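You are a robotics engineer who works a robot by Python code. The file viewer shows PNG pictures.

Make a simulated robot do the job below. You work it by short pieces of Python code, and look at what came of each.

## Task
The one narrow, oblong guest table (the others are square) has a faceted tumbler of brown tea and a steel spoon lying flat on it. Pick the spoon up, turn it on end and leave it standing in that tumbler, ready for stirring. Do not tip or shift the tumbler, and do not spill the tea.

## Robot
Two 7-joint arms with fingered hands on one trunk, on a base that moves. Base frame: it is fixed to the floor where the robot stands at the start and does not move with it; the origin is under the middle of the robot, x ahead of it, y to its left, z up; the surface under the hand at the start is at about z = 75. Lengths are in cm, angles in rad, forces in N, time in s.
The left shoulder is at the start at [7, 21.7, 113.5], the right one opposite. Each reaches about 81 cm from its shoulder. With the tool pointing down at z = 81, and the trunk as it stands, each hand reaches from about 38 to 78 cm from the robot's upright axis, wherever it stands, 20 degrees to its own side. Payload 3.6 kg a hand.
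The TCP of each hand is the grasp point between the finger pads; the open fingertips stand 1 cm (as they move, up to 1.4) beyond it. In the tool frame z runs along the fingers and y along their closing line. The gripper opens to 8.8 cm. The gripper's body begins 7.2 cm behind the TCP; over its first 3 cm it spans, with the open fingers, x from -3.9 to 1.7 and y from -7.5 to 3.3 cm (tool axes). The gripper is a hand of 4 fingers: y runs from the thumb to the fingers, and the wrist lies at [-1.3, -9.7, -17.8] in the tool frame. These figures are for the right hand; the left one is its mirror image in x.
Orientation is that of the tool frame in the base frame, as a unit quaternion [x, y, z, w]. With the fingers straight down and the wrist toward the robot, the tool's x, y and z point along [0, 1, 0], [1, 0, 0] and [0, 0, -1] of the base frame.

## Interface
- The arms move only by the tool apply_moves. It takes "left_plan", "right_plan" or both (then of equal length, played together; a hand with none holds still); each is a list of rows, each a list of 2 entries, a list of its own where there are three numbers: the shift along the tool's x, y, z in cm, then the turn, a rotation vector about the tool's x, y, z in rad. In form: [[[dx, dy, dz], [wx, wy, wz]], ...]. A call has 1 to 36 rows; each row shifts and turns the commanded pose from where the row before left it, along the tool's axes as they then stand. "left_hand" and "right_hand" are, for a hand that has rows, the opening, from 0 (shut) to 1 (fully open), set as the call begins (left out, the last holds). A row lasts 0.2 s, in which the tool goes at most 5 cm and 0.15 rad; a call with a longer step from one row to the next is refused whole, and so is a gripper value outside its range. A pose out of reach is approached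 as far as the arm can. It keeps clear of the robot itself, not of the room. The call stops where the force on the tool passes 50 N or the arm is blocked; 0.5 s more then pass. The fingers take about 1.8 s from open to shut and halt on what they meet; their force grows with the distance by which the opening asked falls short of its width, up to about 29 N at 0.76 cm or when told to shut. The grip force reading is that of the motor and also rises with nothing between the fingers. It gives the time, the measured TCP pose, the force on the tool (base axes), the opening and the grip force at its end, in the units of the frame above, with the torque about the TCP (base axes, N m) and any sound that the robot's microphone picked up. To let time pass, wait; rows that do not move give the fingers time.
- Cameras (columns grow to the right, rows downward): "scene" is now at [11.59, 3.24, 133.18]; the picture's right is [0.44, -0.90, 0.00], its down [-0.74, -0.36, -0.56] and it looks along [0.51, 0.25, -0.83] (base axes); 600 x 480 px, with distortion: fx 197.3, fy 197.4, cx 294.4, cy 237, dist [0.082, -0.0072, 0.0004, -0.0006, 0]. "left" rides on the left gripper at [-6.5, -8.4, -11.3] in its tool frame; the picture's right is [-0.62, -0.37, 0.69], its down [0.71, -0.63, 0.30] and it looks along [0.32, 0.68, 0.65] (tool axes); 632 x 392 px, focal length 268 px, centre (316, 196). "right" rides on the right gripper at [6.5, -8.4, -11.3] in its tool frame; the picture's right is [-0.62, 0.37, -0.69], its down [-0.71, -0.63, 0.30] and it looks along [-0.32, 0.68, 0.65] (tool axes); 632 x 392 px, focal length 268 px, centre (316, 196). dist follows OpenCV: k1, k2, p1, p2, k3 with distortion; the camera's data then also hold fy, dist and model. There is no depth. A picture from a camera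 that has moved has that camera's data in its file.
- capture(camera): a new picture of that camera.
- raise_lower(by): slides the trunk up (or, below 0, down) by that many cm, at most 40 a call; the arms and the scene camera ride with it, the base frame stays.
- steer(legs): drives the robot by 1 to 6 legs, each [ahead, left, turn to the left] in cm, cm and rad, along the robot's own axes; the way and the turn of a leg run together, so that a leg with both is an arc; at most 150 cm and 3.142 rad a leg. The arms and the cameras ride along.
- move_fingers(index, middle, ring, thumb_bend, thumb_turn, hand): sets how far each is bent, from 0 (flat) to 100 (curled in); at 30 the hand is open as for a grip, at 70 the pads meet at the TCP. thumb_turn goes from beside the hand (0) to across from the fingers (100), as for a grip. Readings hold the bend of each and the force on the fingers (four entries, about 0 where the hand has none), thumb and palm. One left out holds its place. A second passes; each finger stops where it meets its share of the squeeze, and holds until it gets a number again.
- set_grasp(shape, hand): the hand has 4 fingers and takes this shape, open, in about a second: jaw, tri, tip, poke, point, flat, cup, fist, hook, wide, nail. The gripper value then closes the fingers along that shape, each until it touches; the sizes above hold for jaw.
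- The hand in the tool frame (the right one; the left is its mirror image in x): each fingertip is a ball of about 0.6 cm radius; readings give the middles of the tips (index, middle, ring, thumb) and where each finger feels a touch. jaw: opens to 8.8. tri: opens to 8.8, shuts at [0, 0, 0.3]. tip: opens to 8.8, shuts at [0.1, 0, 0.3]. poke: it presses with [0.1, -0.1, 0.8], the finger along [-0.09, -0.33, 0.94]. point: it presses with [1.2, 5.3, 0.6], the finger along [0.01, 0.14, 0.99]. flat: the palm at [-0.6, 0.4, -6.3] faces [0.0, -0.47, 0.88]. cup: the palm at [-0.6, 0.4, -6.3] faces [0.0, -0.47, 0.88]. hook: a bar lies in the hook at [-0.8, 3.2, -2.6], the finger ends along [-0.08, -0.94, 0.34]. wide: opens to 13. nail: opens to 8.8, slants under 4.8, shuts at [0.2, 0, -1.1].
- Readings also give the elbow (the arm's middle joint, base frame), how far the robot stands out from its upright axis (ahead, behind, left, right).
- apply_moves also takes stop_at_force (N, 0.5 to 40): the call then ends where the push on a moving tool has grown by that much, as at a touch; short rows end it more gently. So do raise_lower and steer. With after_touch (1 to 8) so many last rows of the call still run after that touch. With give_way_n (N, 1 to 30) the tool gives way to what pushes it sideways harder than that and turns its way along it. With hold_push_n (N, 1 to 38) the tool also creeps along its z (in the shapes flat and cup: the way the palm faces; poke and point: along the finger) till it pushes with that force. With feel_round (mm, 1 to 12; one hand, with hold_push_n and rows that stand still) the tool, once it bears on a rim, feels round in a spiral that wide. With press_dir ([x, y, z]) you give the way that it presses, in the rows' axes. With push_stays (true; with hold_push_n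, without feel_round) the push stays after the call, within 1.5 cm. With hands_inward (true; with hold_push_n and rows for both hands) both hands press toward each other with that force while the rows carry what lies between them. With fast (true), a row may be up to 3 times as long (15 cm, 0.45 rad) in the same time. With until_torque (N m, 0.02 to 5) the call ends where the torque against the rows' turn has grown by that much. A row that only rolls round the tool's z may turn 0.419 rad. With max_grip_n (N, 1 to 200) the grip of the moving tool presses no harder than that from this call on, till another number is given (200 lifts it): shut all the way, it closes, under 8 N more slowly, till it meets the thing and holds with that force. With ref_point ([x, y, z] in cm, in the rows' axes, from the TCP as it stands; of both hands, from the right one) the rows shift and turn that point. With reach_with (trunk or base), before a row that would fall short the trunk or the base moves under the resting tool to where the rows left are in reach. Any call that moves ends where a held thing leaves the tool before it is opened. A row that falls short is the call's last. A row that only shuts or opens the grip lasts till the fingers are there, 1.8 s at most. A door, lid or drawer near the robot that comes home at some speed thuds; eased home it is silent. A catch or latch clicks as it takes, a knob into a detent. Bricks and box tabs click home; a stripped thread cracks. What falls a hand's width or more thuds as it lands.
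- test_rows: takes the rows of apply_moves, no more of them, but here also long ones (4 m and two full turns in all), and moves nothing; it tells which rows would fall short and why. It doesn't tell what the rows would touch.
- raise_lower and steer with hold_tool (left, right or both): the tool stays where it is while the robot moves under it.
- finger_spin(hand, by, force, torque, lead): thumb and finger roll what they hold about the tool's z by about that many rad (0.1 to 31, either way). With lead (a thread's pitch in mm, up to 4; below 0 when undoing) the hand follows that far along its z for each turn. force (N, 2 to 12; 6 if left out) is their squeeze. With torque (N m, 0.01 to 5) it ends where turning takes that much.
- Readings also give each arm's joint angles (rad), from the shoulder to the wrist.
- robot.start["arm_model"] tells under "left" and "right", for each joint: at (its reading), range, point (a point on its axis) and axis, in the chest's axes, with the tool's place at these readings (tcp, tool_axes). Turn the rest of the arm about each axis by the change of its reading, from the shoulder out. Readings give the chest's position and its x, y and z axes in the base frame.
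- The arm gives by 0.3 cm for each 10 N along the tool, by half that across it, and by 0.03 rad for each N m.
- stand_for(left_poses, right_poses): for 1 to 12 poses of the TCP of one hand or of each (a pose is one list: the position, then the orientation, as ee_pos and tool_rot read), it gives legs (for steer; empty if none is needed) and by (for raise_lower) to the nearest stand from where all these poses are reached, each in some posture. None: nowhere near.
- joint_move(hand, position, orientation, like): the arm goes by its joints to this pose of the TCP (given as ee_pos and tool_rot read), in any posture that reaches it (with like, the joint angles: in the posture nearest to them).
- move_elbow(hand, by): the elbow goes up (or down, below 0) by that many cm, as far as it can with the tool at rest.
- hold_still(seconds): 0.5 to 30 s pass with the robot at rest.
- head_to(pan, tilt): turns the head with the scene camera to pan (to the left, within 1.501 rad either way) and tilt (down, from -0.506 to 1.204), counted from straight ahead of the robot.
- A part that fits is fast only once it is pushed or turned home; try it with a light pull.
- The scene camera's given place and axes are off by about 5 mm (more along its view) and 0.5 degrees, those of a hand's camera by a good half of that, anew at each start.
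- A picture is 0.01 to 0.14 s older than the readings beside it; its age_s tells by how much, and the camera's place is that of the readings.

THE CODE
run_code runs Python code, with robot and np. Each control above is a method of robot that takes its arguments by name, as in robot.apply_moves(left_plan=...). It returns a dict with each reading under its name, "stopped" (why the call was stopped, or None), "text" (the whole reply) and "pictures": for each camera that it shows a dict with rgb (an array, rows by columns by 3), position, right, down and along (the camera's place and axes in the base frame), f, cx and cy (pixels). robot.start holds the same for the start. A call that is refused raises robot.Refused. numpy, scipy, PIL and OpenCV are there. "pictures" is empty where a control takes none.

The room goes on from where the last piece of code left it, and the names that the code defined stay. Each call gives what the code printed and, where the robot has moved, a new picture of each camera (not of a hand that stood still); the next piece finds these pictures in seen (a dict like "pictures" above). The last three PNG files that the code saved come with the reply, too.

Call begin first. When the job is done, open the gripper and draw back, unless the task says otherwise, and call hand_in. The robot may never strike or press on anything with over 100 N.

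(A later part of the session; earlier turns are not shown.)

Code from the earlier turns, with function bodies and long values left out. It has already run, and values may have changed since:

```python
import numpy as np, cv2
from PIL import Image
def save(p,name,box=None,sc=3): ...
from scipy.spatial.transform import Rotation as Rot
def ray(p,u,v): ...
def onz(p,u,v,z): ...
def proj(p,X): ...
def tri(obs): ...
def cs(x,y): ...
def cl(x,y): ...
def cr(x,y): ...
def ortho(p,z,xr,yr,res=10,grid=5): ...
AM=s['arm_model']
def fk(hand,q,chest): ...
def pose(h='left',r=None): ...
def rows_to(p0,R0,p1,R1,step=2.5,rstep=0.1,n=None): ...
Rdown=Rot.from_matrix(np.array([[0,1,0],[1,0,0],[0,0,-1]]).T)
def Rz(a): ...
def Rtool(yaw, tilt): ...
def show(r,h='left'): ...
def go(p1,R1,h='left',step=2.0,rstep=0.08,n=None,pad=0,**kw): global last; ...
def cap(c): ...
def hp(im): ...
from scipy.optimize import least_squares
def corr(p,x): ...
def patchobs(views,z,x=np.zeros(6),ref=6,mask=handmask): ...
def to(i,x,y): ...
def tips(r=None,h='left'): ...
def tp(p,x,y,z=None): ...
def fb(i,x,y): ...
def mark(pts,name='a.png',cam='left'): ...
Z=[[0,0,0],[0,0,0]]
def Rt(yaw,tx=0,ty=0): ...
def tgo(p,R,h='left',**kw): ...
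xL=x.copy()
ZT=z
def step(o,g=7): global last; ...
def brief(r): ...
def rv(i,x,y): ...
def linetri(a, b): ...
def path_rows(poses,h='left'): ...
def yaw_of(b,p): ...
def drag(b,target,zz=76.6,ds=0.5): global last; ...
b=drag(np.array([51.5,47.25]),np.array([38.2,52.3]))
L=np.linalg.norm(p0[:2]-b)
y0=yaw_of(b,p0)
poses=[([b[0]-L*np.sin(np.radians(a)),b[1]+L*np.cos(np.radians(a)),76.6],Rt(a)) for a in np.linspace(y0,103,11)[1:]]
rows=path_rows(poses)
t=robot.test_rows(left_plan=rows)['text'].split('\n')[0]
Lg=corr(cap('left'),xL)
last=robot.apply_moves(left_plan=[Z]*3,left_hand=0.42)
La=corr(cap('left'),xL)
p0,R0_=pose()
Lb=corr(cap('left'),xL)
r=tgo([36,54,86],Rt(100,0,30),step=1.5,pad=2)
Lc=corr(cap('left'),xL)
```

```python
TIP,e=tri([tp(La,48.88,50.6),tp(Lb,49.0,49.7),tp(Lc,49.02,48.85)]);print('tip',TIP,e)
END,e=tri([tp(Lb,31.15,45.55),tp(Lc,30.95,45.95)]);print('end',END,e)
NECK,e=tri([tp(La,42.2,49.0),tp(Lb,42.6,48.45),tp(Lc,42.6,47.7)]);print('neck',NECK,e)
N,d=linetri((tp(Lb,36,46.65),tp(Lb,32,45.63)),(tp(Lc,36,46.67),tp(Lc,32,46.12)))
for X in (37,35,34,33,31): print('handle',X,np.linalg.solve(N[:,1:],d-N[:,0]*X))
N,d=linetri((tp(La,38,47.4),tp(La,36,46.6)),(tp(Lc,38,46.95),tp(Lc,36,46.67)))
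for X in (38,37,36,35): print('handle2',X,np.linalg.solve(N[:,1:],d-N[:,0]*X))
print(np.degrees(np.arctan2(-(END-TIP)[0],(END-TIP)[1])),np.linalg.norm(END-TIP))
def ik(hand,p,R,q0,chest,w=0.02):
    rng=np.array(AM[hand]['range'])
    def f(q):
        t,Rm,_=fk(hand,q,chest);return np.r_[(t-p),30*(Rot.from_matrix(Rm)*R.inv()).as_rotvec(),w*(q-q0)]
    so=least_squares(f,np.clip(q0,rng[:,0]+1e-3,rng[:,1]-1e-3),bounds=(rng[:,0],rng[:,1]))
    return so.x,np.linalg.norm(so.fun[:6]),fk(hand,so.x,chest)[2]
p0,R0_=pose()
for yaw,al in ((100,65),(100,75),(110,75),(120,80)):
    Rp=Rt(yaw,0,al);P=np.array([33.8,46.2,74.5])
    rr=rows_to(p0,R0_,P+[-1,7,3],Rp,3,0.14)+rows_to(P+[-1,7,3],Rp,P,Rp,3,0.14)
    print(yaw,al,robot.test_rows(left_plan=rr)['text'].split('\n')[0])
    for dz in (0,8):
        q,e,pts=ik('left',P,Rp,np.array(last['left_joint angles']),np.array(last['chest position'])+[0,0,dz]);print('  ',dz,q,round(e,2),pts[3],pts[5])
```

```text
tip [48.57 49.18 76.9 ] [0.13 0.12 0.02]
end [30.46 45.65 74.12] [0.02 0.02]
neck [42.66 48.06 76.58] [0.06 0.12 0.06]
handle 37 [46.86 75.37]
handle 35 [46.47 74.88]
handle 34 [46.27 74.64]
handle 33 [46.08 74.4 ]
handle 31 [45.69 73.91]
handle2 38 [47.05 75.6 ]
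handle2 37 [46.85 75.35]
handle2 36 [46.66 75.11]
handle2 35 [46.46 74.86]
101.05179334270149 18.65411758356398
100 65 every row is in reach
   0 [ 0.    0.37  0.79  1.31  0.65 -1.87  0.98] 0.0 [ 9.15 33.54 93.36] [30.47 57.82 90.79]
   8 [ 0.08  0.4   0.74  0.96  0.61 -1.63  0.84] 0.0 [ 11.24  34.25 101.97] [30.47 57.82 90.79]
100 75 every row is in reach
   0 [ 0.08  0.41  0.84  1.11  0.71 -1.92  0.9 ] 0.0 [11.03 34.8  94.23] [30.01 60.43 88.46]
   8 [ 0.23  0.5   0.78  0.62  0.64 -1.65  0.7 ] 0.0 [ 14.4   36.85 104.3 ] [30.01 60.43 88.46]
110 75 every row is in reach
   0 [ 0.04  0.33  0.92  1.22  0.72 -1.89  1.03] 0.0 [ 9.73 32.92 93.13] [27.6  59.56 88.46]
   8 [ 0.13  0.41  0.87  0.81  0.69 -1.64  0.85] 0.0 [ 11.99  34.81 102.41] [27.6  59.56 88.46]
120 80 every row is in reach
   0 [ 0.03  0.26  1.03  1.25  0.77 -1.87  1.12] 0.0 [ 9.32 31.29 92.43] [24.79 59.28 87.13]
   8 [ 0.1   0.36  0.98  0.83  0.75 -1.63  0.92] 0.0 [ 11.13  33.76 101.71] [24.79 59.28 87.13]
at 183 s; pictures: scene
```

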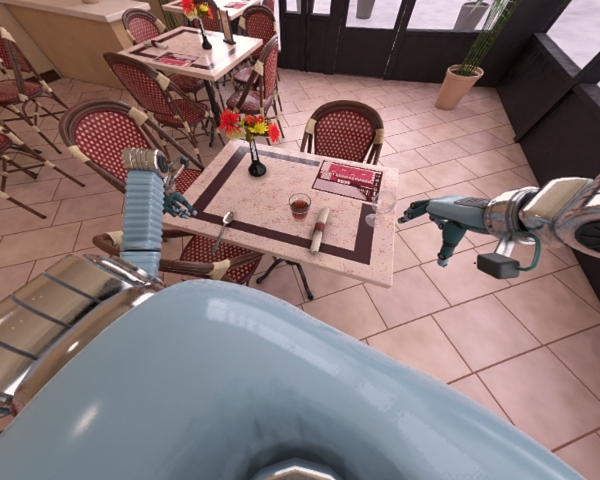

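```python
def Rh(yaw,pitch,al): return Rz(yaw)*Rot.from_euler('x',pitch,degrees=True)*Rot.from_euler('y',al,degrees=True)*Rdown
last=robot.raise_lower(by=6,hold_tool='left');brief(last);print(last['left_elbow'],last['chest position'])
Rp=Rh(101,-8,74);print(Rp.as_matrix().T)
H=np.array([34.2,46.31,74.66]);P=H-Rp.apply([0,0,0.3])
so=P-Rp.apply([0,0,4.5])
for X in (so+[-0.5,0,6],so,P):
    q,e,pts=ik('left',X,Rp,np.array(last['left_joint angles']),np.array(last['chest position']));print(X,q,round(e,2),pts[3],pts[5])
r=tgo(so+[-0.5,0,6],Rp,step=1.2,rstep=0.06,pad=1,stop_at_force=8,left_hand=0.4);brief(last);print(last['left_elbow'],last['left_joint angles'])
```

```text
None 184.4 [36.1, 53.83, 85.96] w 3.53 [0.1, 0.0, 0.0, 0.0, 0.0, 0.1] None [0.4, 0.2, 0.9] [0.0, 0.03, -0.02]
[7.87, 36.62, 100.94] [-0.03, -0.08, 124.23]
[[-0.97 -0.19 -0.14]
 [ 0.08  0.3  -0.95]
 [ 0.22 -0.94 -0.27]]
[32.64 50.8  81.97] [ 0.06  0.5   0.91  1.05  0.79 -1.87  0.78] 0.0 [ 10.17  36.99 101.19] [26.72 64.35 95.87]
[33.14 50.8  75.97] [ 0.17  0.57  0.85  0.69  0.74 -1.68  0.62] 0.0 [ 12.71  38.34 102.67] [27.22 64.35 89.87]
[34.13 46.59 74.74] [ 0.1   0.42  0.84  0.9   0.75 -1.68  0.71] 0.0 [ 11.25  35.03 100.17] [28.21 60.14 88.64]
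None 187.5 [32.45, 50.91, 82.12] w 3.44 [0.0, 0.0, 0.0, 0.0, 0.1, 0.0] None [0.8, -0.1, 0.5] [0.01, -0.01, -0.01]
[9.58, 37.28, 101.27] [0.045, 0.511, 0.895, 1.047, 0.824, -1.868, 0.787]
at 187 s; pictures: scene, right, left
```

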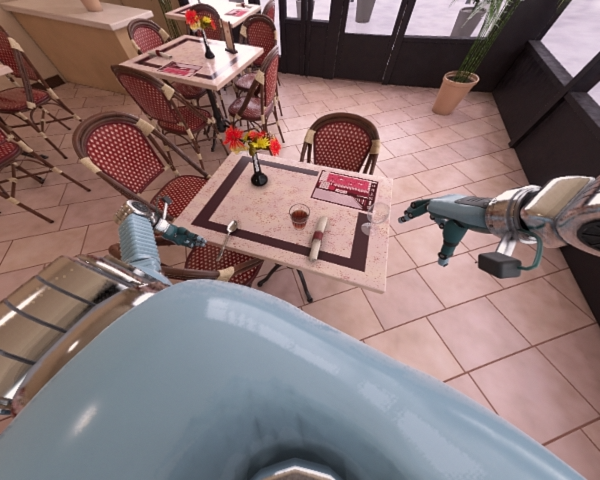

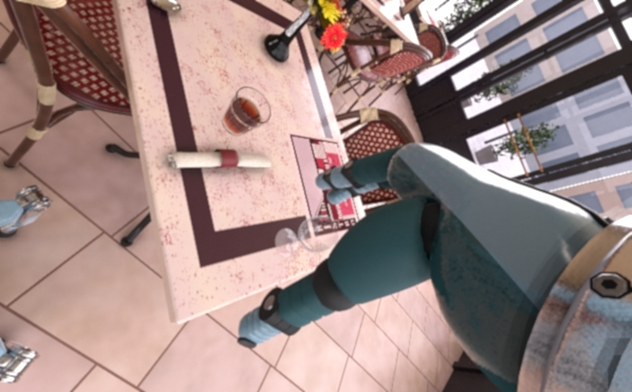

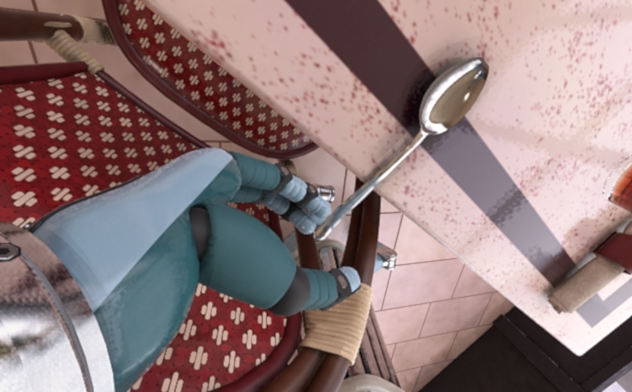

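```python
r=tgo([38,6,100],Rt(95),'right',step=2.5,rstep=0.12,pad=1)
save(cap('right'),'a.png',(0,0,420,300),3)
r=tgo(so+[-0.3,0,0],Rp,step=0.6,rstep=0.06,pad=2,stop_at_force=4);brief(last);print(last['left_elbow'],last['left_joint angles'])
save(cap('right'),'b.png',(0,0,420,300),3)
Lg=mark([H,TIP,NECK,END,[37,46.85,75.36]],'c.png')
```

```text
right hand would fall short: row 4, 5, 6, 7 (row 4: joint 7 at its end (1 is at the shoulder); short by 0.8 cm and 0.035 rad; another posture of the arm reaches the last pose; with reach_with the robot looks for a place from which the rows are in reach)
None 190.4 [33.03, 50.76, 75.99] w 3.44 [0.1, 0.0, 0.1, 0.0, 0.0, 0.1] None [-0.1, -0.3, 0.2] [-0.01, 0.02, 0.0]
[12.27, 38.59, 102.64] [0.152, 0.574, 0.819, 0.702, 0.782, -1.677, 0.637]
at 190 s; pictures: scene, left, a.png, b.png, c.png
```

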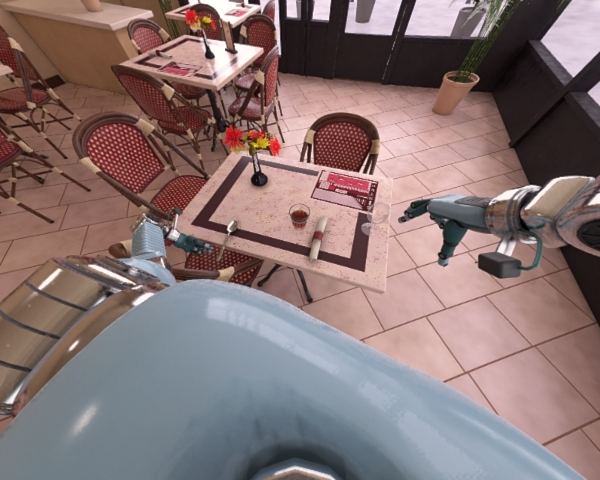

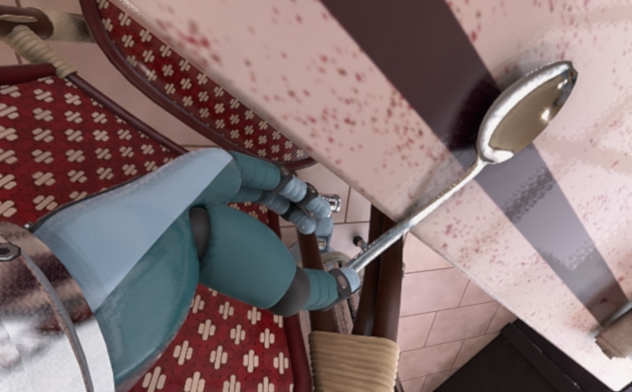

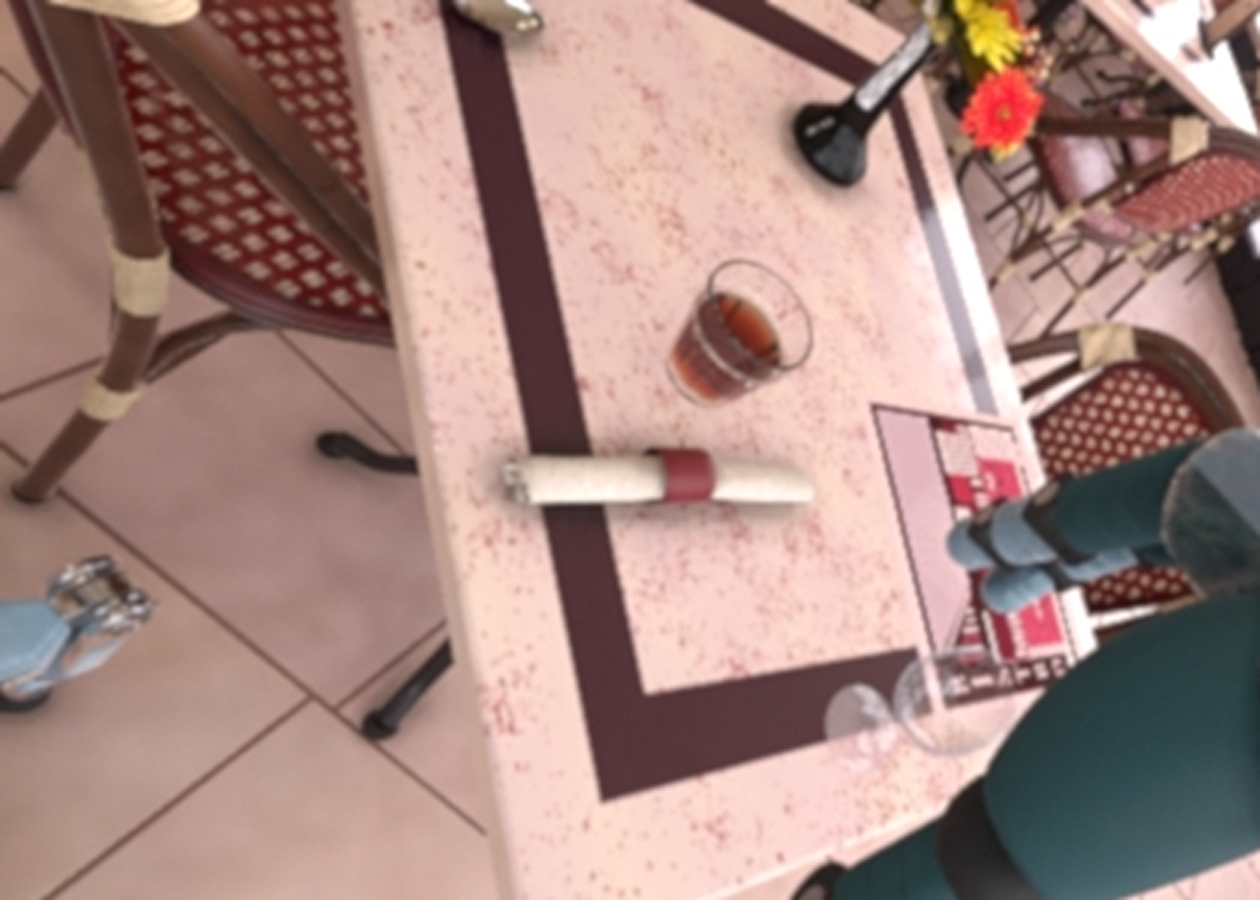

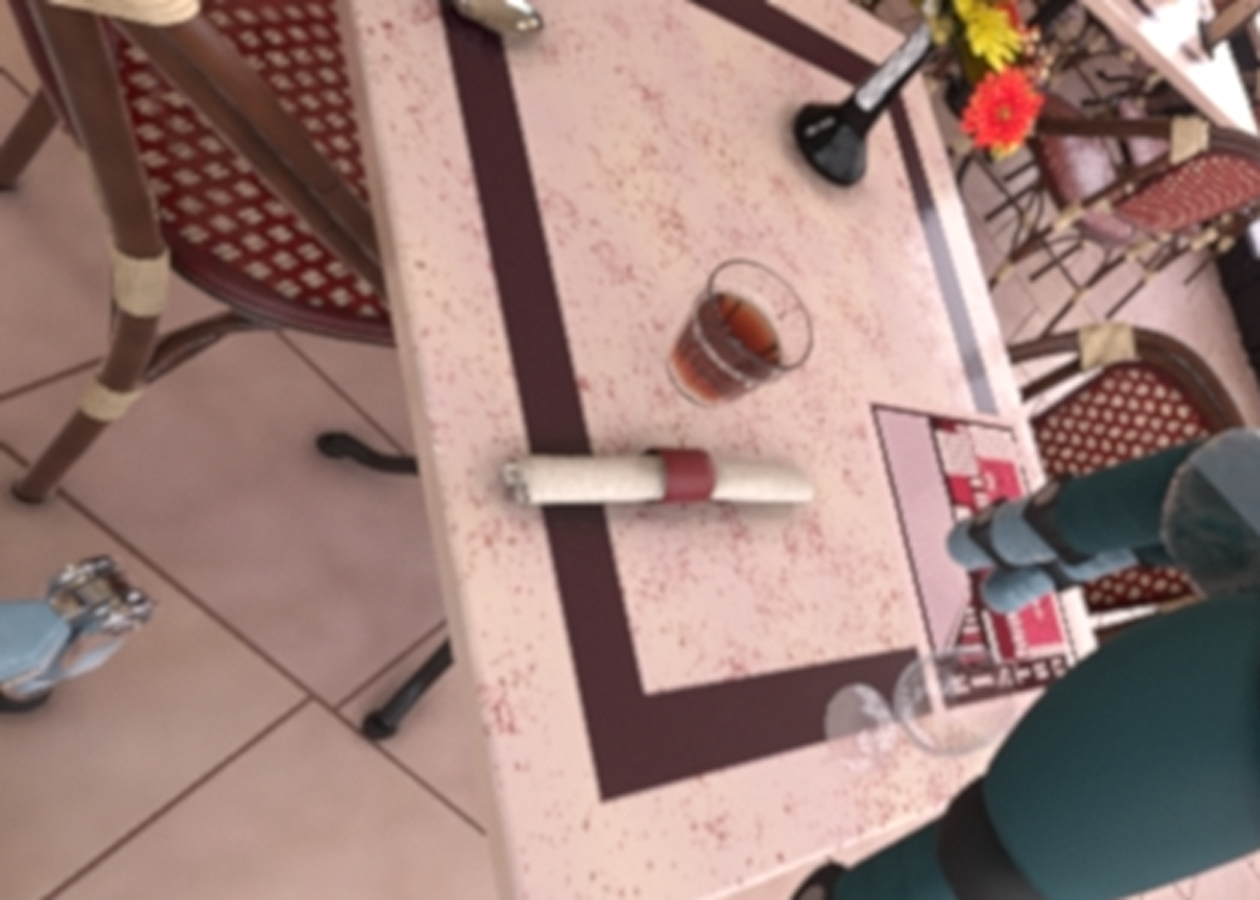

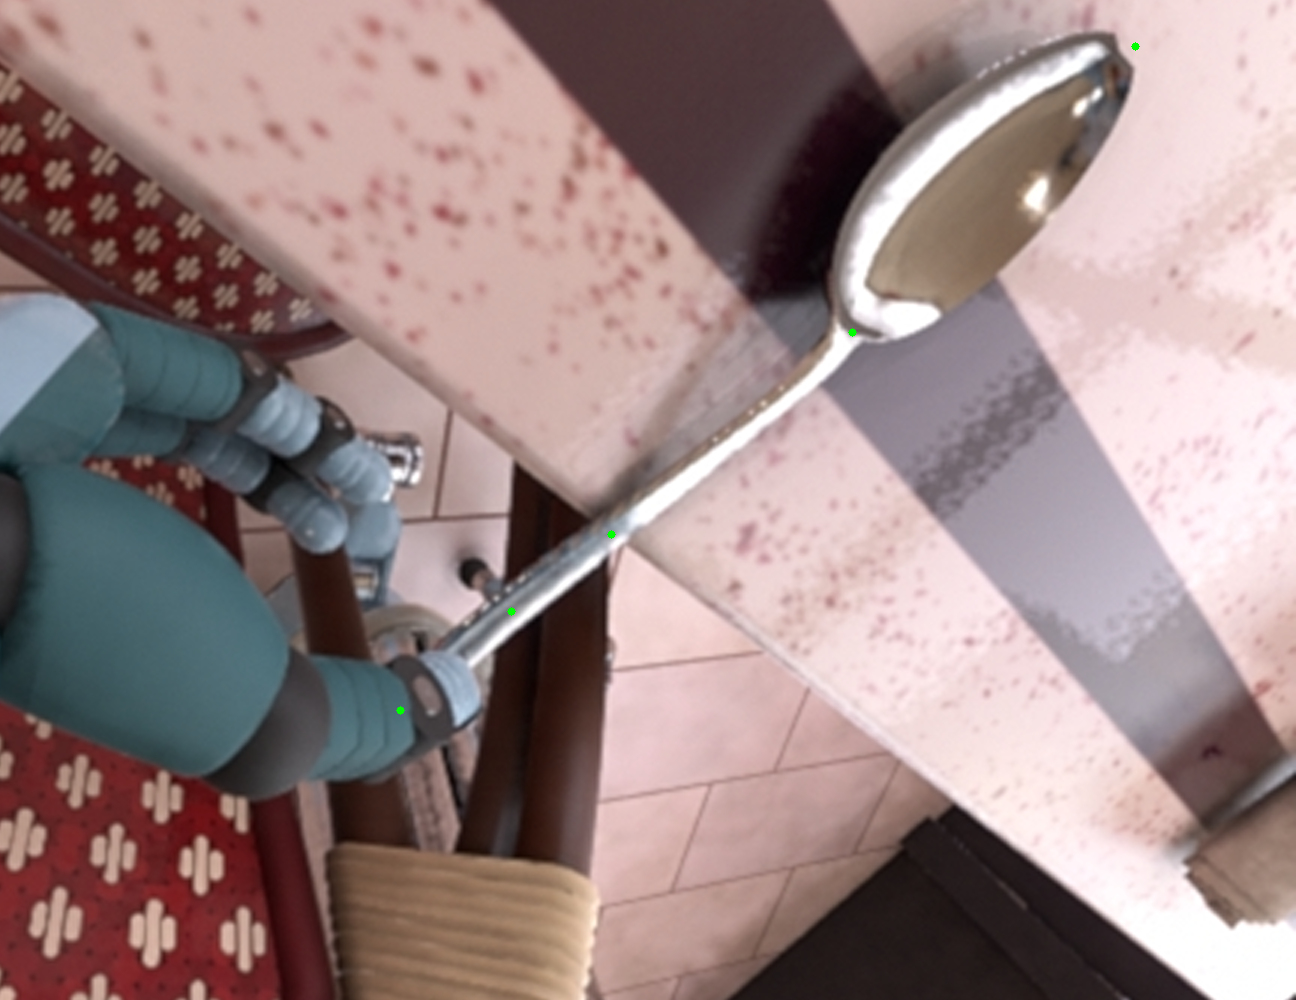

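```python
r=go(P-Rp.apply([0,0,1.5]),Rp,step=0.5,pad=2,stop_at_force=3);brief(r)
r=go(P,Rp,step=0.3,pad=2,stop_at_force=3);brief(r)
p,R=pose();print('handle in tool',R.inv().apply(H-p),R.inv().apply(np.array([35,46.47,74.88])-p),R.inv().apply(np.array([33,46.08,74.4])-p));print(last['left_fingertips'])
Lg=mark([H,TIP,NECK,END,[37,46.85,75.36]],'c.png')
```

```text
None 192.2 [33.74, 48.05, 74.97] w 3.44 [0.0, 0.0, 0.1, 0.0, 0.0, 0.0] None [0.0, 0.2, -0.5] [0.01, 0.0, -0.03]
None 194.1 [34.07, 46.44, 74.72] w 3.44 [0.1, 0.1, 0.1, 0.0, 0.0, 0.0] None [0.4, -0.2, -0.9] [0.0, 0.03, -0.01]
handle in tool [-0.09  0.03  0.17] [-0.93 -0.07  0.13] [1.15 0.11 0.19]
[[-0.63, 2.25, 0.38], [0.64, 2.26, 0.28], [2.11, -0.53, -4.66], [-0.04, -2.34, 0.3]]
at 194 s; pictures: scene, left, c.png
```

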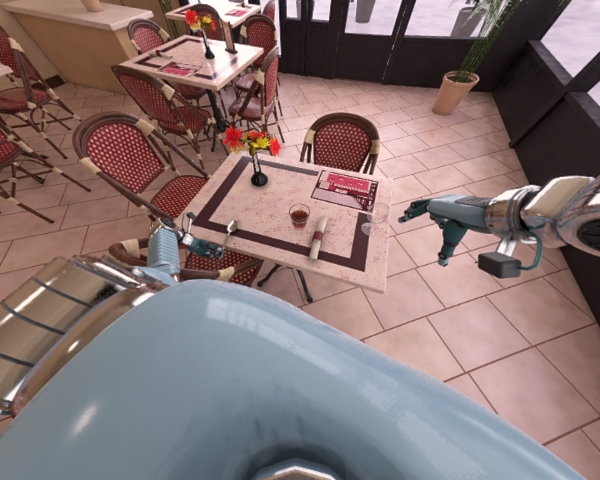

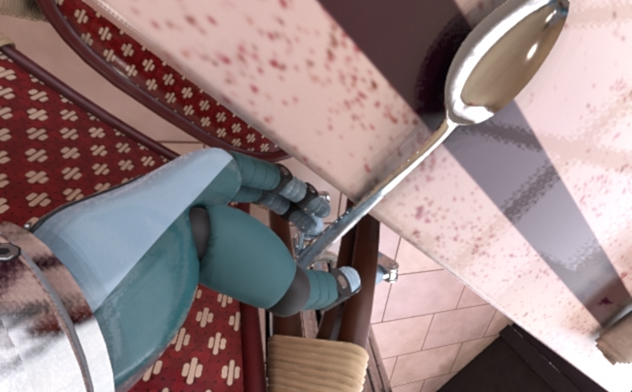

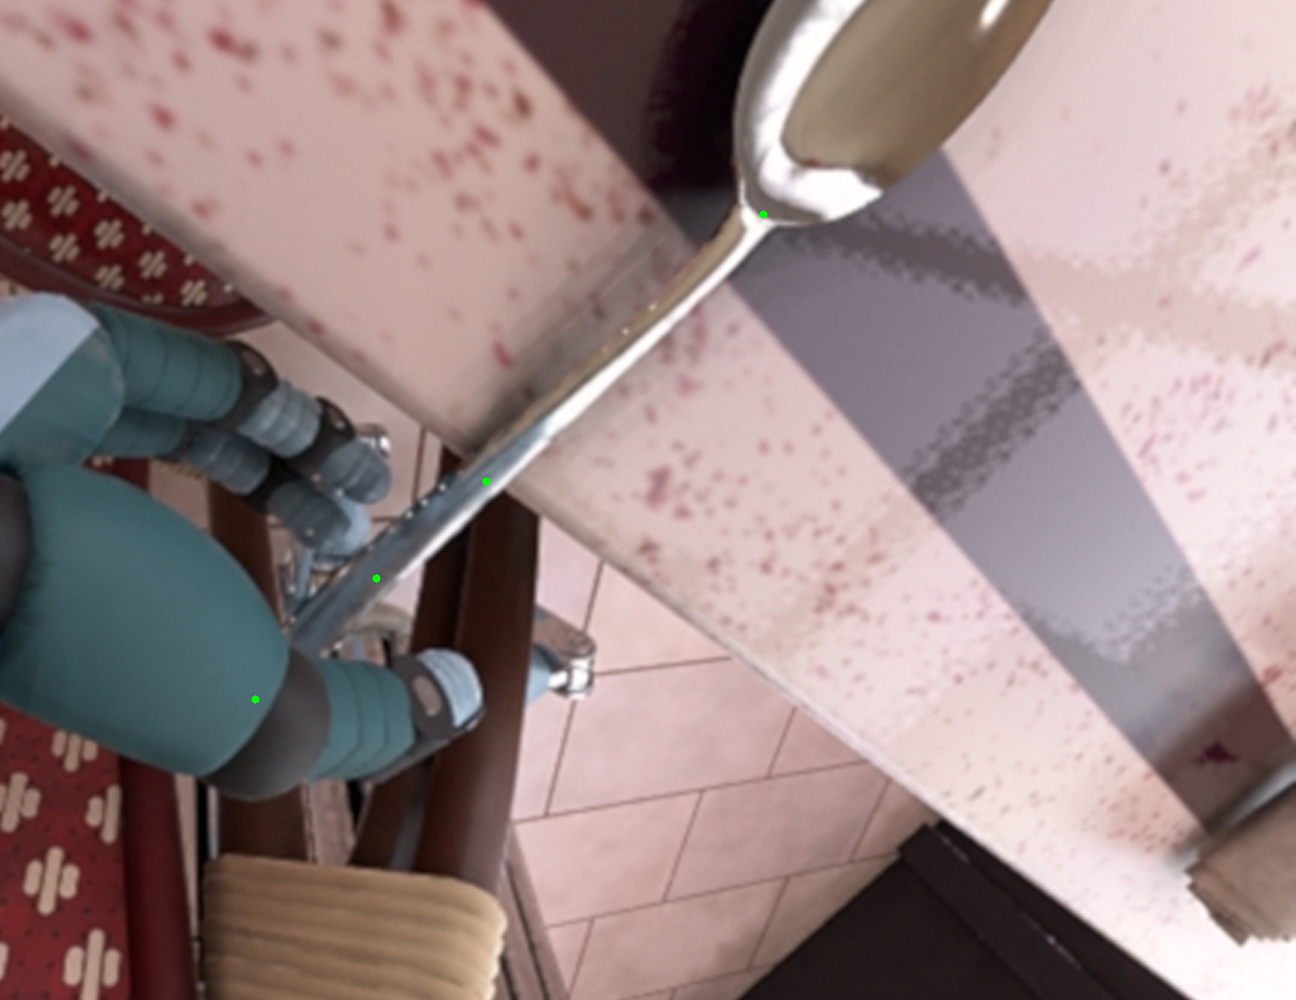

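```python
crops=[]
for o in (0.2,0.11,0.06,0.0): step(o,6)
Image.fromarray(np.hstack(crops[1:])).save('a.png')
```

```text
0.2 [34.08, 46.47, 74.72] w 1.85 g 0.0 [0.0, 0.3, 0.1] [0.0, 0.0, 0.1, 0.0, 0.1, 0.0] 
   tips [[-0.74, 1.35, 0.27], [0.73, 1.35, 0.3], [2.11, -0.53, -4.66], [-0.02, -1.5, 0.2]] 
   touch None
0.11 [34.08, 46.46, 74.72] w 0.9 g 0.0 [-0.1, -0.9, 0.5] [0.0, 0.1, 0.1, 0.0, 0.0, 0.0] 
   tips [[-0.72, 0.95, 0.41], [0.68, 1.04, 0.28], [2.11, -0.53, -4.66], [0.0, -1.21, 0.25]] 
   touch None
0.06 [34.08, 46.46, 74.72] w 0.61 g 0.2 [-0.3, 0.0, -0.2] [0.0, 0.1, 0.1, 0.0, 0.0, 0.1] 
   tips [[-0.75, 0.84, 0.26], [0.68, 0.91, 0.34], [2.11, -0.53, -4.66], [-0.06, -0.96, 0.28]] 
   touch None
0.0 [34.09, 46.47, 74.72] w 0.01 g 5.7 [0.8, 0.4, -0.4] [2.0, 3.3, 0.0, 0.0, 5.3, 0.1] 
   tips [[-0.7, 0.52, 0.3], [0.79, 0.61, 0.39], [2.07, -0.55, -5.05], [0.0, -0.57, 0.15]] 
   touch [[-0.78, 0.11, 0.17], [0.79, 0.09, 0.31], None, [0.08, -0.16, 0.22]]
at 199 s; pictures: scene, left, a.png
```

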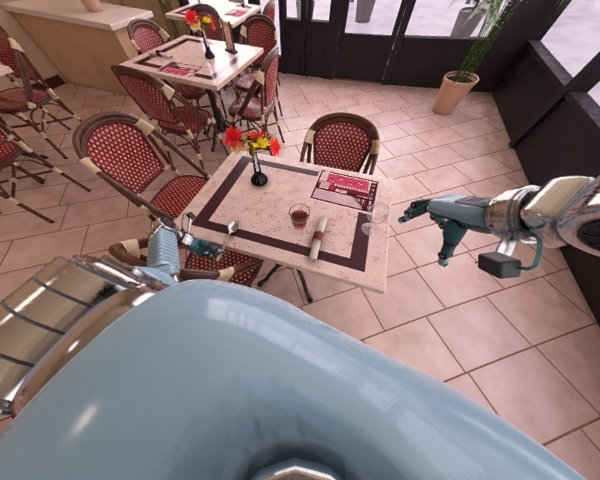

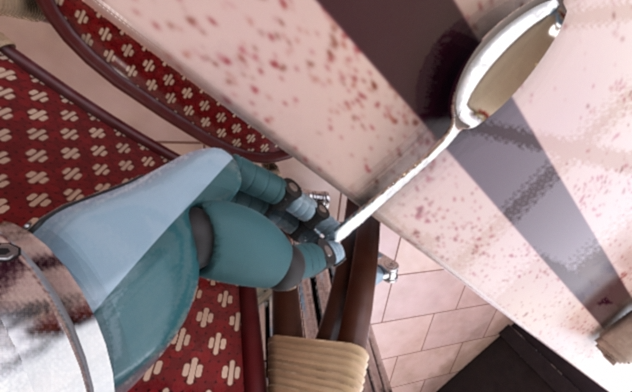

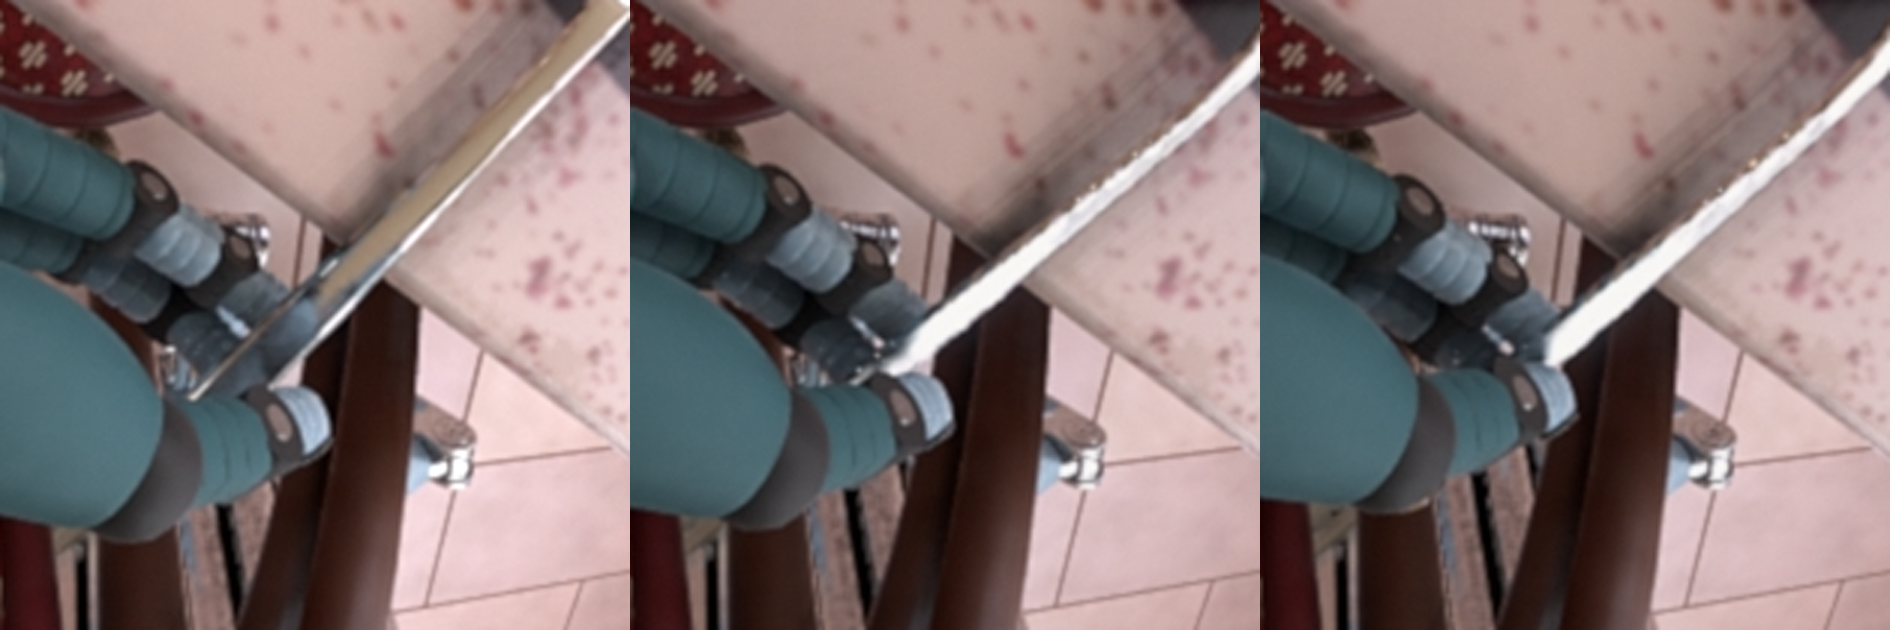

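```python
crops=[]
step(0.0,15)
A=cap('left')
for i in range(2):
    last=robot.hold_still(seconds=3.0);brief(last)
B=cap('left')
Image.fromarray(np.hstack([cv2.resize(p['rgb'][0:310,270:600],None,fx=3,fy=3,interpolation=cv2.INTER_CUBIC) for p in (A,B)])).save('a.png')
```

```text
0.0 [34.09, 46.47, 74.73] w 0.03 g 15.0 [0.5, -0.2, 0.0] [6.1, 7.8, 0.1, 0.0, 14.1, 0.0] 
   tips [[-0.59, 0.39, 0.25], [1.05, 0.56, 0.31], [2.16, -0.38, -5.45], [0.14, -0.59, 0.15]] 
   touch [[-0.59, 0.02, 0.21], [1.18, 0.1, 0.32], None, [0.06, -0.22, 0.24]]
None 203.1 [34.08, 46.46, 74.72] w 0.01 [6.1, 7.6, 0.0, 0.1, 13.7, 0.0] [[-0.6, -0.01, 0.19], [1.0, 0.04, 0.29], None, [0.07, -0.21, 0.22]] [0.2, 0.5, -0.3] [0.01, -0.03, -0.01]
None 206.1 [34.09, 46.47, 74.73] w 0.03 [6.5, 7.0, 0.0, 0.1, 13.3, 0.0] [[-0.52, 0.09, 0.17], [0.76, 0.16, 0.4], None, [0.13, -0.22, 0.23]] [0.6, -0.4, 0.0] [0.01, 0.02, -0.02]
at 206 s; pictures: scene, a.png
```

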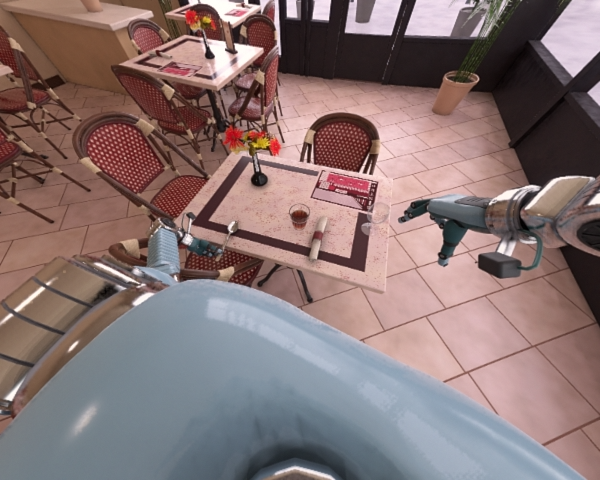

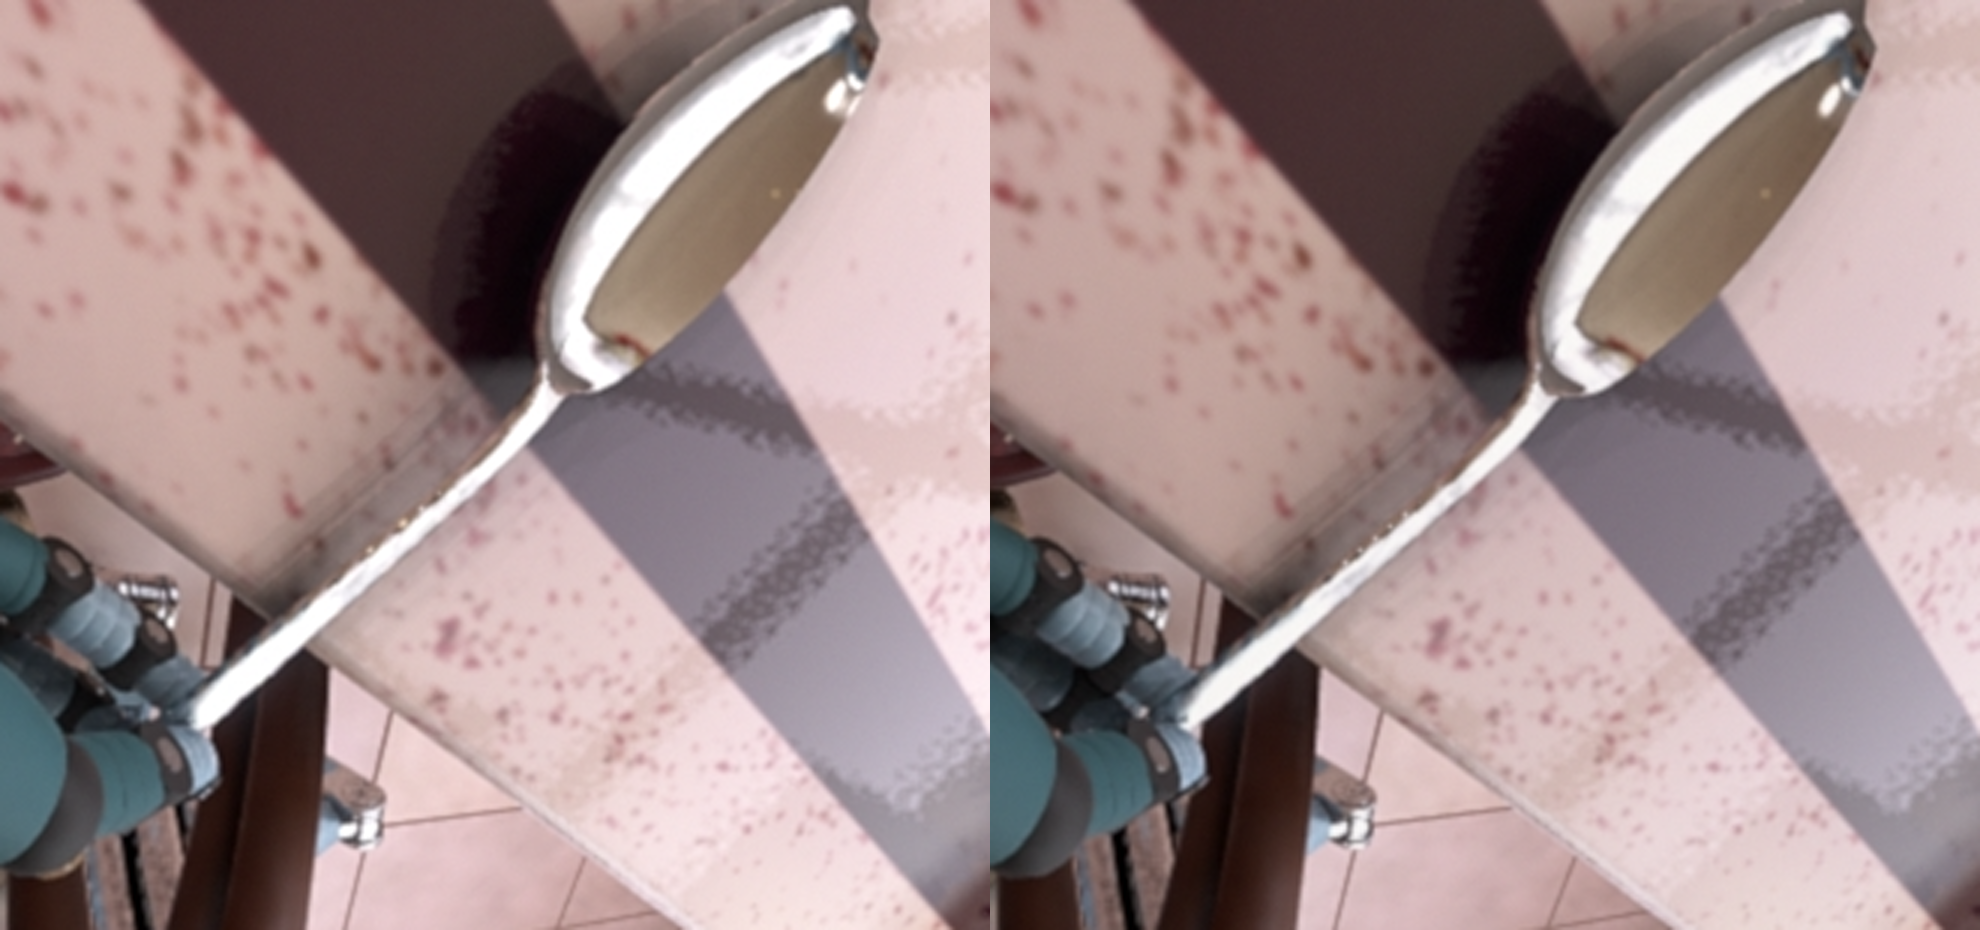

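```python
p0,R0_=pose()
r=go(p0+[0,0,2.5],R0_,step=0.35,pad=1);brief(r)
A=cap('left')
last=robot.hold_still(seconds=4.0);brief(last)
B=cap('left')
Image.fromarray(np.hstack([cv2.resize(p['rgb'][0:310,270:600],None,fx=3,fy=3,interpolation=cv2.INTER_CUBIC) for p in (A,B)])).save('a.png')
```

```text
None 208.2 [34.14, 46.6, 77.44] w 0.03 [7.9, 6.0, 0.0, 0.0, 13.4, 0.1] [[-0.68, 0.16, 0.3], [0.6, -0.02, 0.15], None, [0.01, -0.17, 0.21]] [0.2, 0.5, -0.1] [0.0, 0.02, 0.02]
None 212.2 [34.13, 46.58, 77.42] w 0.03 [7.9, 6.0, 0.0, 0.1, 13.4, 0.0] [[-0.73, 0.3, 0.29], [0.59, -0.03, 0.25], None, [0.02, -0.18, 0.22]] [-0.8, -0.5, -0.6] [-0.02, 0.03, -0.05]
at 212 s; pictures: scene, left, a.png
```

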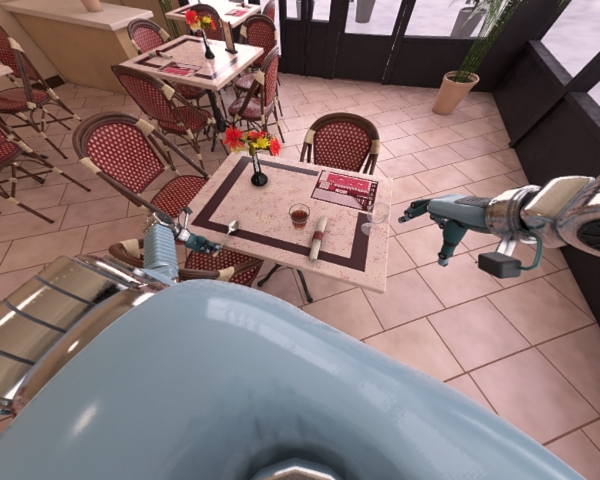

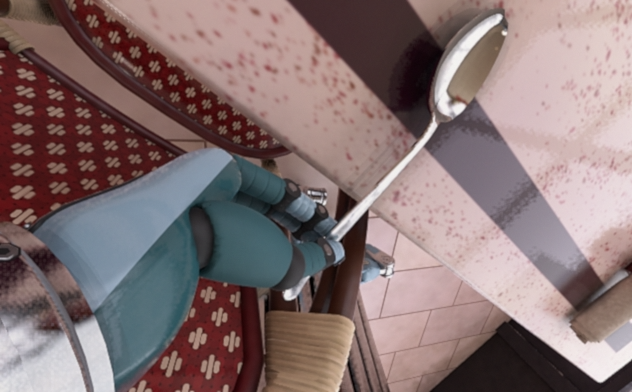

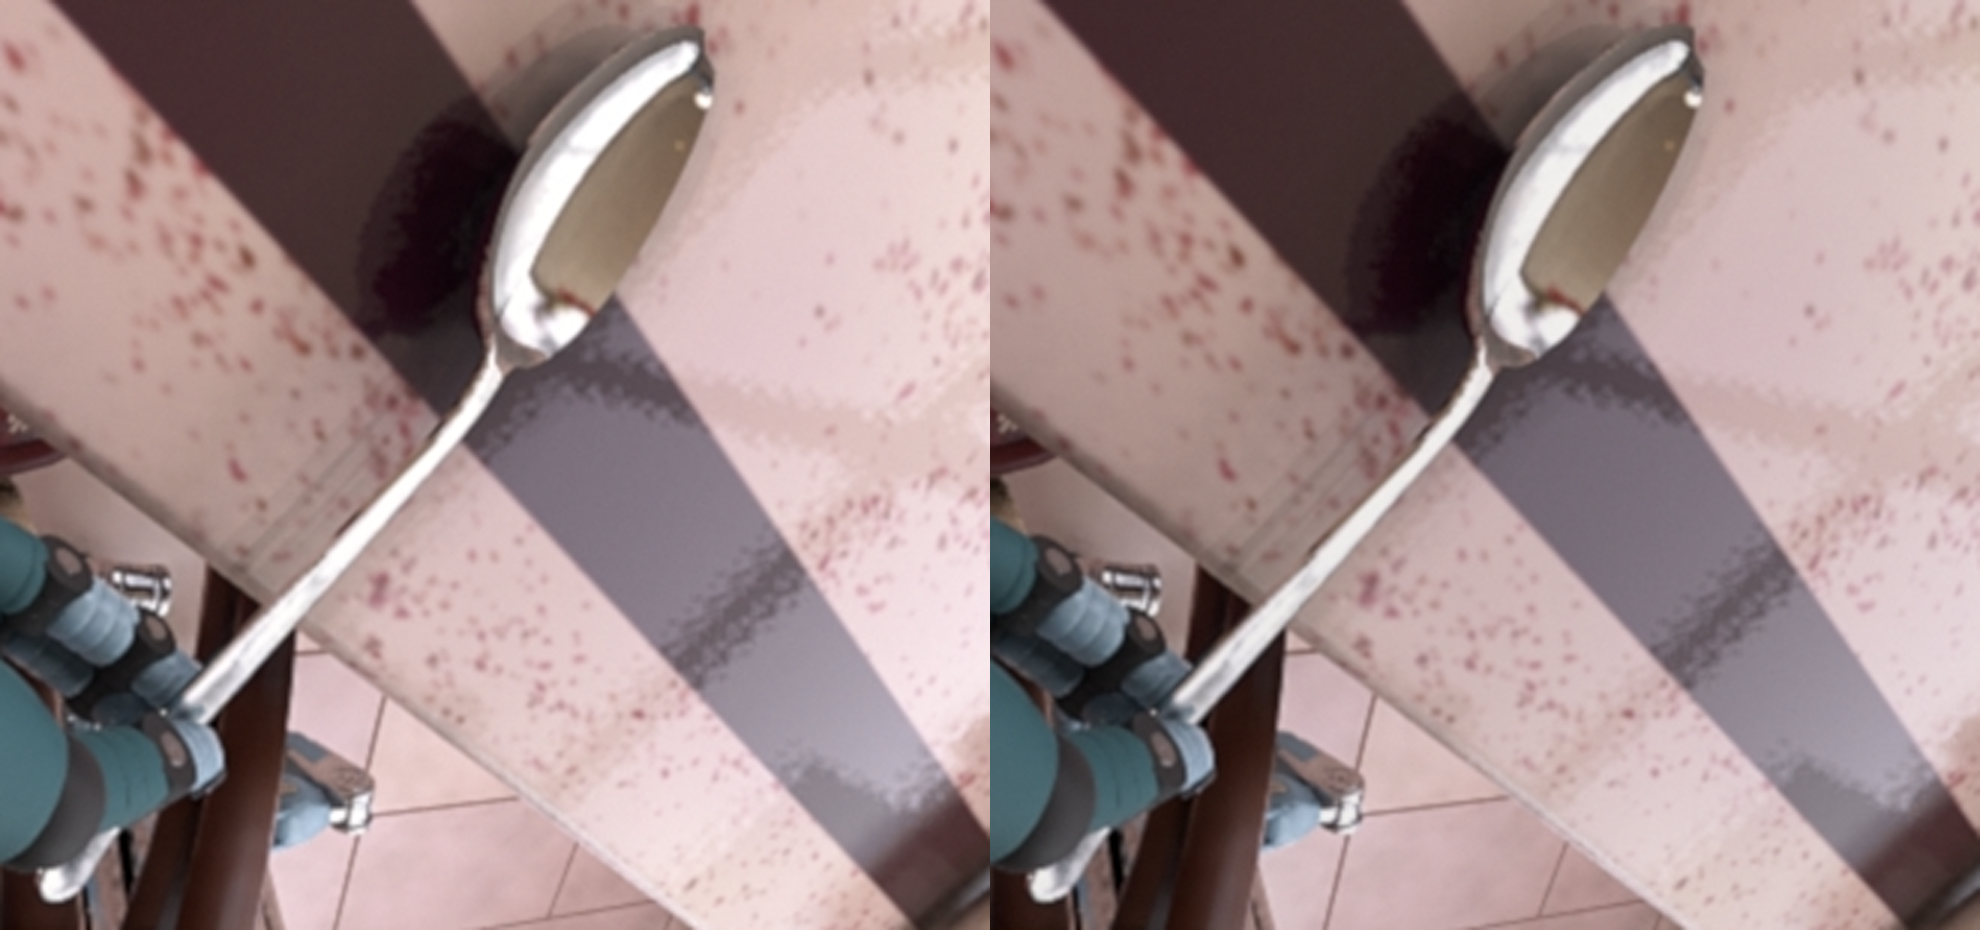

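```python
deps=np.array([3.5,15,30,45,60,75,82]);hs=np.array([77.45,79.6,82.6,85.7,88.0,89.5,89.9])
def arcpose(t):
    dep=3.5+t*(80-3.5); yaw=101+t*(165-101); al=74+t*(83-74)
    tipxy=np.array([48.6,49.2])+t*np.array([2.0,-2.0])
    u=np.array([-np.sin(np.radians(yaw)),np.cos(np.radians(yaw))])
    xy=tipxy+14.65*np.cos(np.radians(dep))*u
    return np.array([xy[0],xy[1],np.interp(dep,deps,hs)]),Rh(yaw,dep-11.5+3*t,al)
print(arcpose(0)[0],pose()[0])
q=np.array(last['left_joint angles'])
for t in np.linspace(0,1,7):
    X,R=arcpose(t);q,e,pts=ik('left',X,R,q,np.array(last['chest position']));print(X,q,round(e,2),pts[3],pts[5],X+R.apply([-6.5,-8.4,-11.3]))
poses=[arcpose(t) for t in np.linspace(0,1,31)[1:]]
print(robot.test_rows(left_plan=path_rows(poses))['text'].split('\n')[0])
```

```text
[34.25 46.41 77.45] [34.13 46.58 77.42]
[34.25 46.41 77.45] [ 0.05  0.4   0.84  1.06  0.79 -1.75  0.79] 0.0 [10.09 34.49 99.69] [28.33 59.95 91.35] [37.41 55.73 89.44]
[35.86 43.67 79.85] [ 0.06  0.32  0.84  1.22  0.72 -1.89  1.17] 0.0 [10.54 32.31 98.73] [30.41 57.43 93.74] [39.55 54.65 90.17]
[38.44 41.68 82.4 ] [ 0.13  0.27  0.84  1.27  0.72 -2.01  1.53] 0.0 [12.37 31.26 98.64] [32.93 56.13 95.54] [41.65 54.5  90.51]
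[41.61 40.75 85.03] [ 0.14  0.35  0.74  1.24  0.95 -2.01  1.94] 0.0 [12.75 32.87 99.39] [35.27 56.03 96.77] [43.27 55.15 90.52]
[44.89 41.01 87.16] [ 0.23  0.36  0.75  1.14  1.05 -2.01  2.24] 0.0 [ 14.89  33.3  100.19] [36.9  56.87 96.97] [44.11 56.28 89.8 ]
[47.81 42.43 88.72] [ 0.34  0.36  0.83  1.02  1.1  -1.98  2.48] 0.0 [ 17.17  33.39 101.11] [37.46 58.19 96.21] [44.02 57.46 88.45]
[49.94 44.74 89.79] [ 0.41  0.36  0.94  0.91  1.15 -1.92  2.67] 0.0 [ 18.5   33.65 101.89] [36.82 59.41 94.71] [43.01 58.27 86.7 ]
every row is in reach
at 212 s; pictures: scene
```

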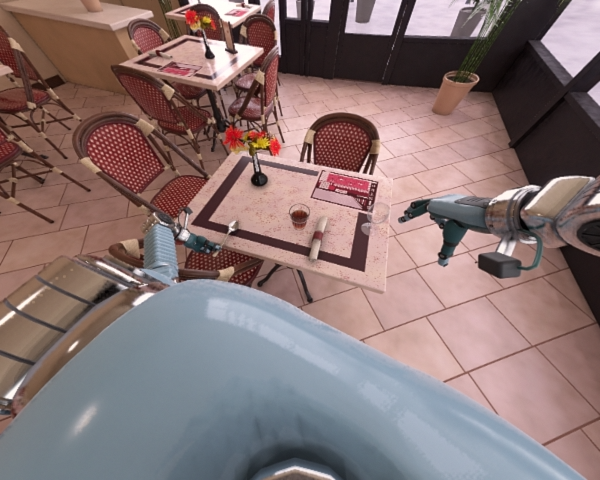

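```python
CUP=np.array([59.4,23.75,84.14])
qe=q.copy()
for dz in (0,-8):
  for yaw in (150,165,180,200):
    for pitch,al in ((55,83),(80,83)):
        R=Rh(yaw,pitch,al);X=np.array([59.4,23.75,76.2])+R.apply([14.6,-1.2,0])
        q1,e,pts=ik('left',X,R,qe,np.array(last['chest position'])+[0,0,dz]);print(dz,yaw,pitch,X,q1,round(e,2),pts[3],pts[5])
```

```text
0 150 55 [55.83 17.27 88.84] [ 0.27 -0.14  0.5   1.43  0.91 -1.67  2.67] 0.0 [16.85 19.21 98.29] [46.03 33.24 96.63]
0 150 80 [58.85 22.5  90.79] [ 0.56  0.02  0.71  0.95  1.06 -1.84  2.81] 0.0 [ 23.47  24.15 101.92] [50.27 40.59 94.06]
0 165 55 [57.63 16.57 88.84] [ 0.21 -0.29  0.52  1.56  0.8  -1.45  2.76] 0.0 [15.02 15.1  98.37] [44.03 29.46 96.63]
0 165 80 [59.19 22.4  90.79] [ 0.42 -0.16  0.77  1.26  1.04 -1.66  2.91] 0.0 [20.18 19.24 99.82] [46.23 37.66 94.06]
0 180 55 [59.55 16.35 88.84] [ 0.16 -0.4   0.48  1.63  0.69 -1.17  2.87] 0.0 [13.58 12.04 98.92] [43.08 25.28 96.63]
0 180 80 [59.55 22.39 90.79] [ 0.06  0.5  -0.14  1.47  2.01 -0.69  3.  ] 0.0 [11.2  34.53 99.88] [43.08 33.77 94.06]
0 200 55 [62.07 16.85 88.84] [ 0.12 -0.4   0.36  1.55  0.66 -0.72  3.  ] 2.36 [12.63 11.76 98.8 ] [43.46 20.8  94.47]
0 200 80 [60.   22.52 90.79] [ 0.12 -0.4   0.57  1.61  1.08 -0.95  3.  ] 0.41 [12.56 12.26 98.6 ] [40.66 27.65 93.64]
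-8 150 55 [55.83 17.27 88.84] [ 0.3  -0.14  0.46  1.64  0.93 -1.78  2.89] 0.0 [17.55 18.98 90.6 ] [46.03 33.24 96.63]
-8 150 80 [58.85 22.5  90.79] [ 0.64 -0.13  0.85  1.24  0.92 -2.01  3.  ] 0.17 [25.07 20.31 95.1 ] [50.34 40.58 93.94]
-8 165 55 [57.63 16.57 88.84] [ 0.23 -0.29  0.45  1.77  0.77 -1.56  2.98] 0.0 [15.63 15.05 90.58] [44.03 29.46 96.63]
-8 165 80 [59.19 22.4  90.79] [ 0.63 -0.36  1.    1.51  0.75 -1.89  3.  ] 0.0 [23.95 14.15 95.46] [46.23 37.66 94.06]
-8 180 55 [59.55 16.35 88.84] [ 0.19 -0.4   0.44  1.8   0.64 -1.3   3.  ] 1.55 [14.44 11.95 91.2 ] [43.26 26.15 95.41]
-8 180 80 [59.55 22.39 90.79] [ 0.46 -0.4   0.88  1.6   0.88 -1.59  3.  ] 2.47 [20.38 12.88 93.44] [44.03 35.01 92.13]
-8 200 55 [62.07 16.85 88.84] [ 0.13 -0.4   0.36  1.69  0.67 -0.84  3.  ] 5.99 [13.02 11.76 90.89] [43.54 22.67 91.3 ]
-8 200 80 [60.   22.52 90.79] [ 0.13 -0.4   0.54  1.71  1.11 -0.98  3.  ] 4.61 [12.85 12.19 90.69] [41.02 28.19 89.41]
at 212 s; pictures: none, as the robot has not moved
```

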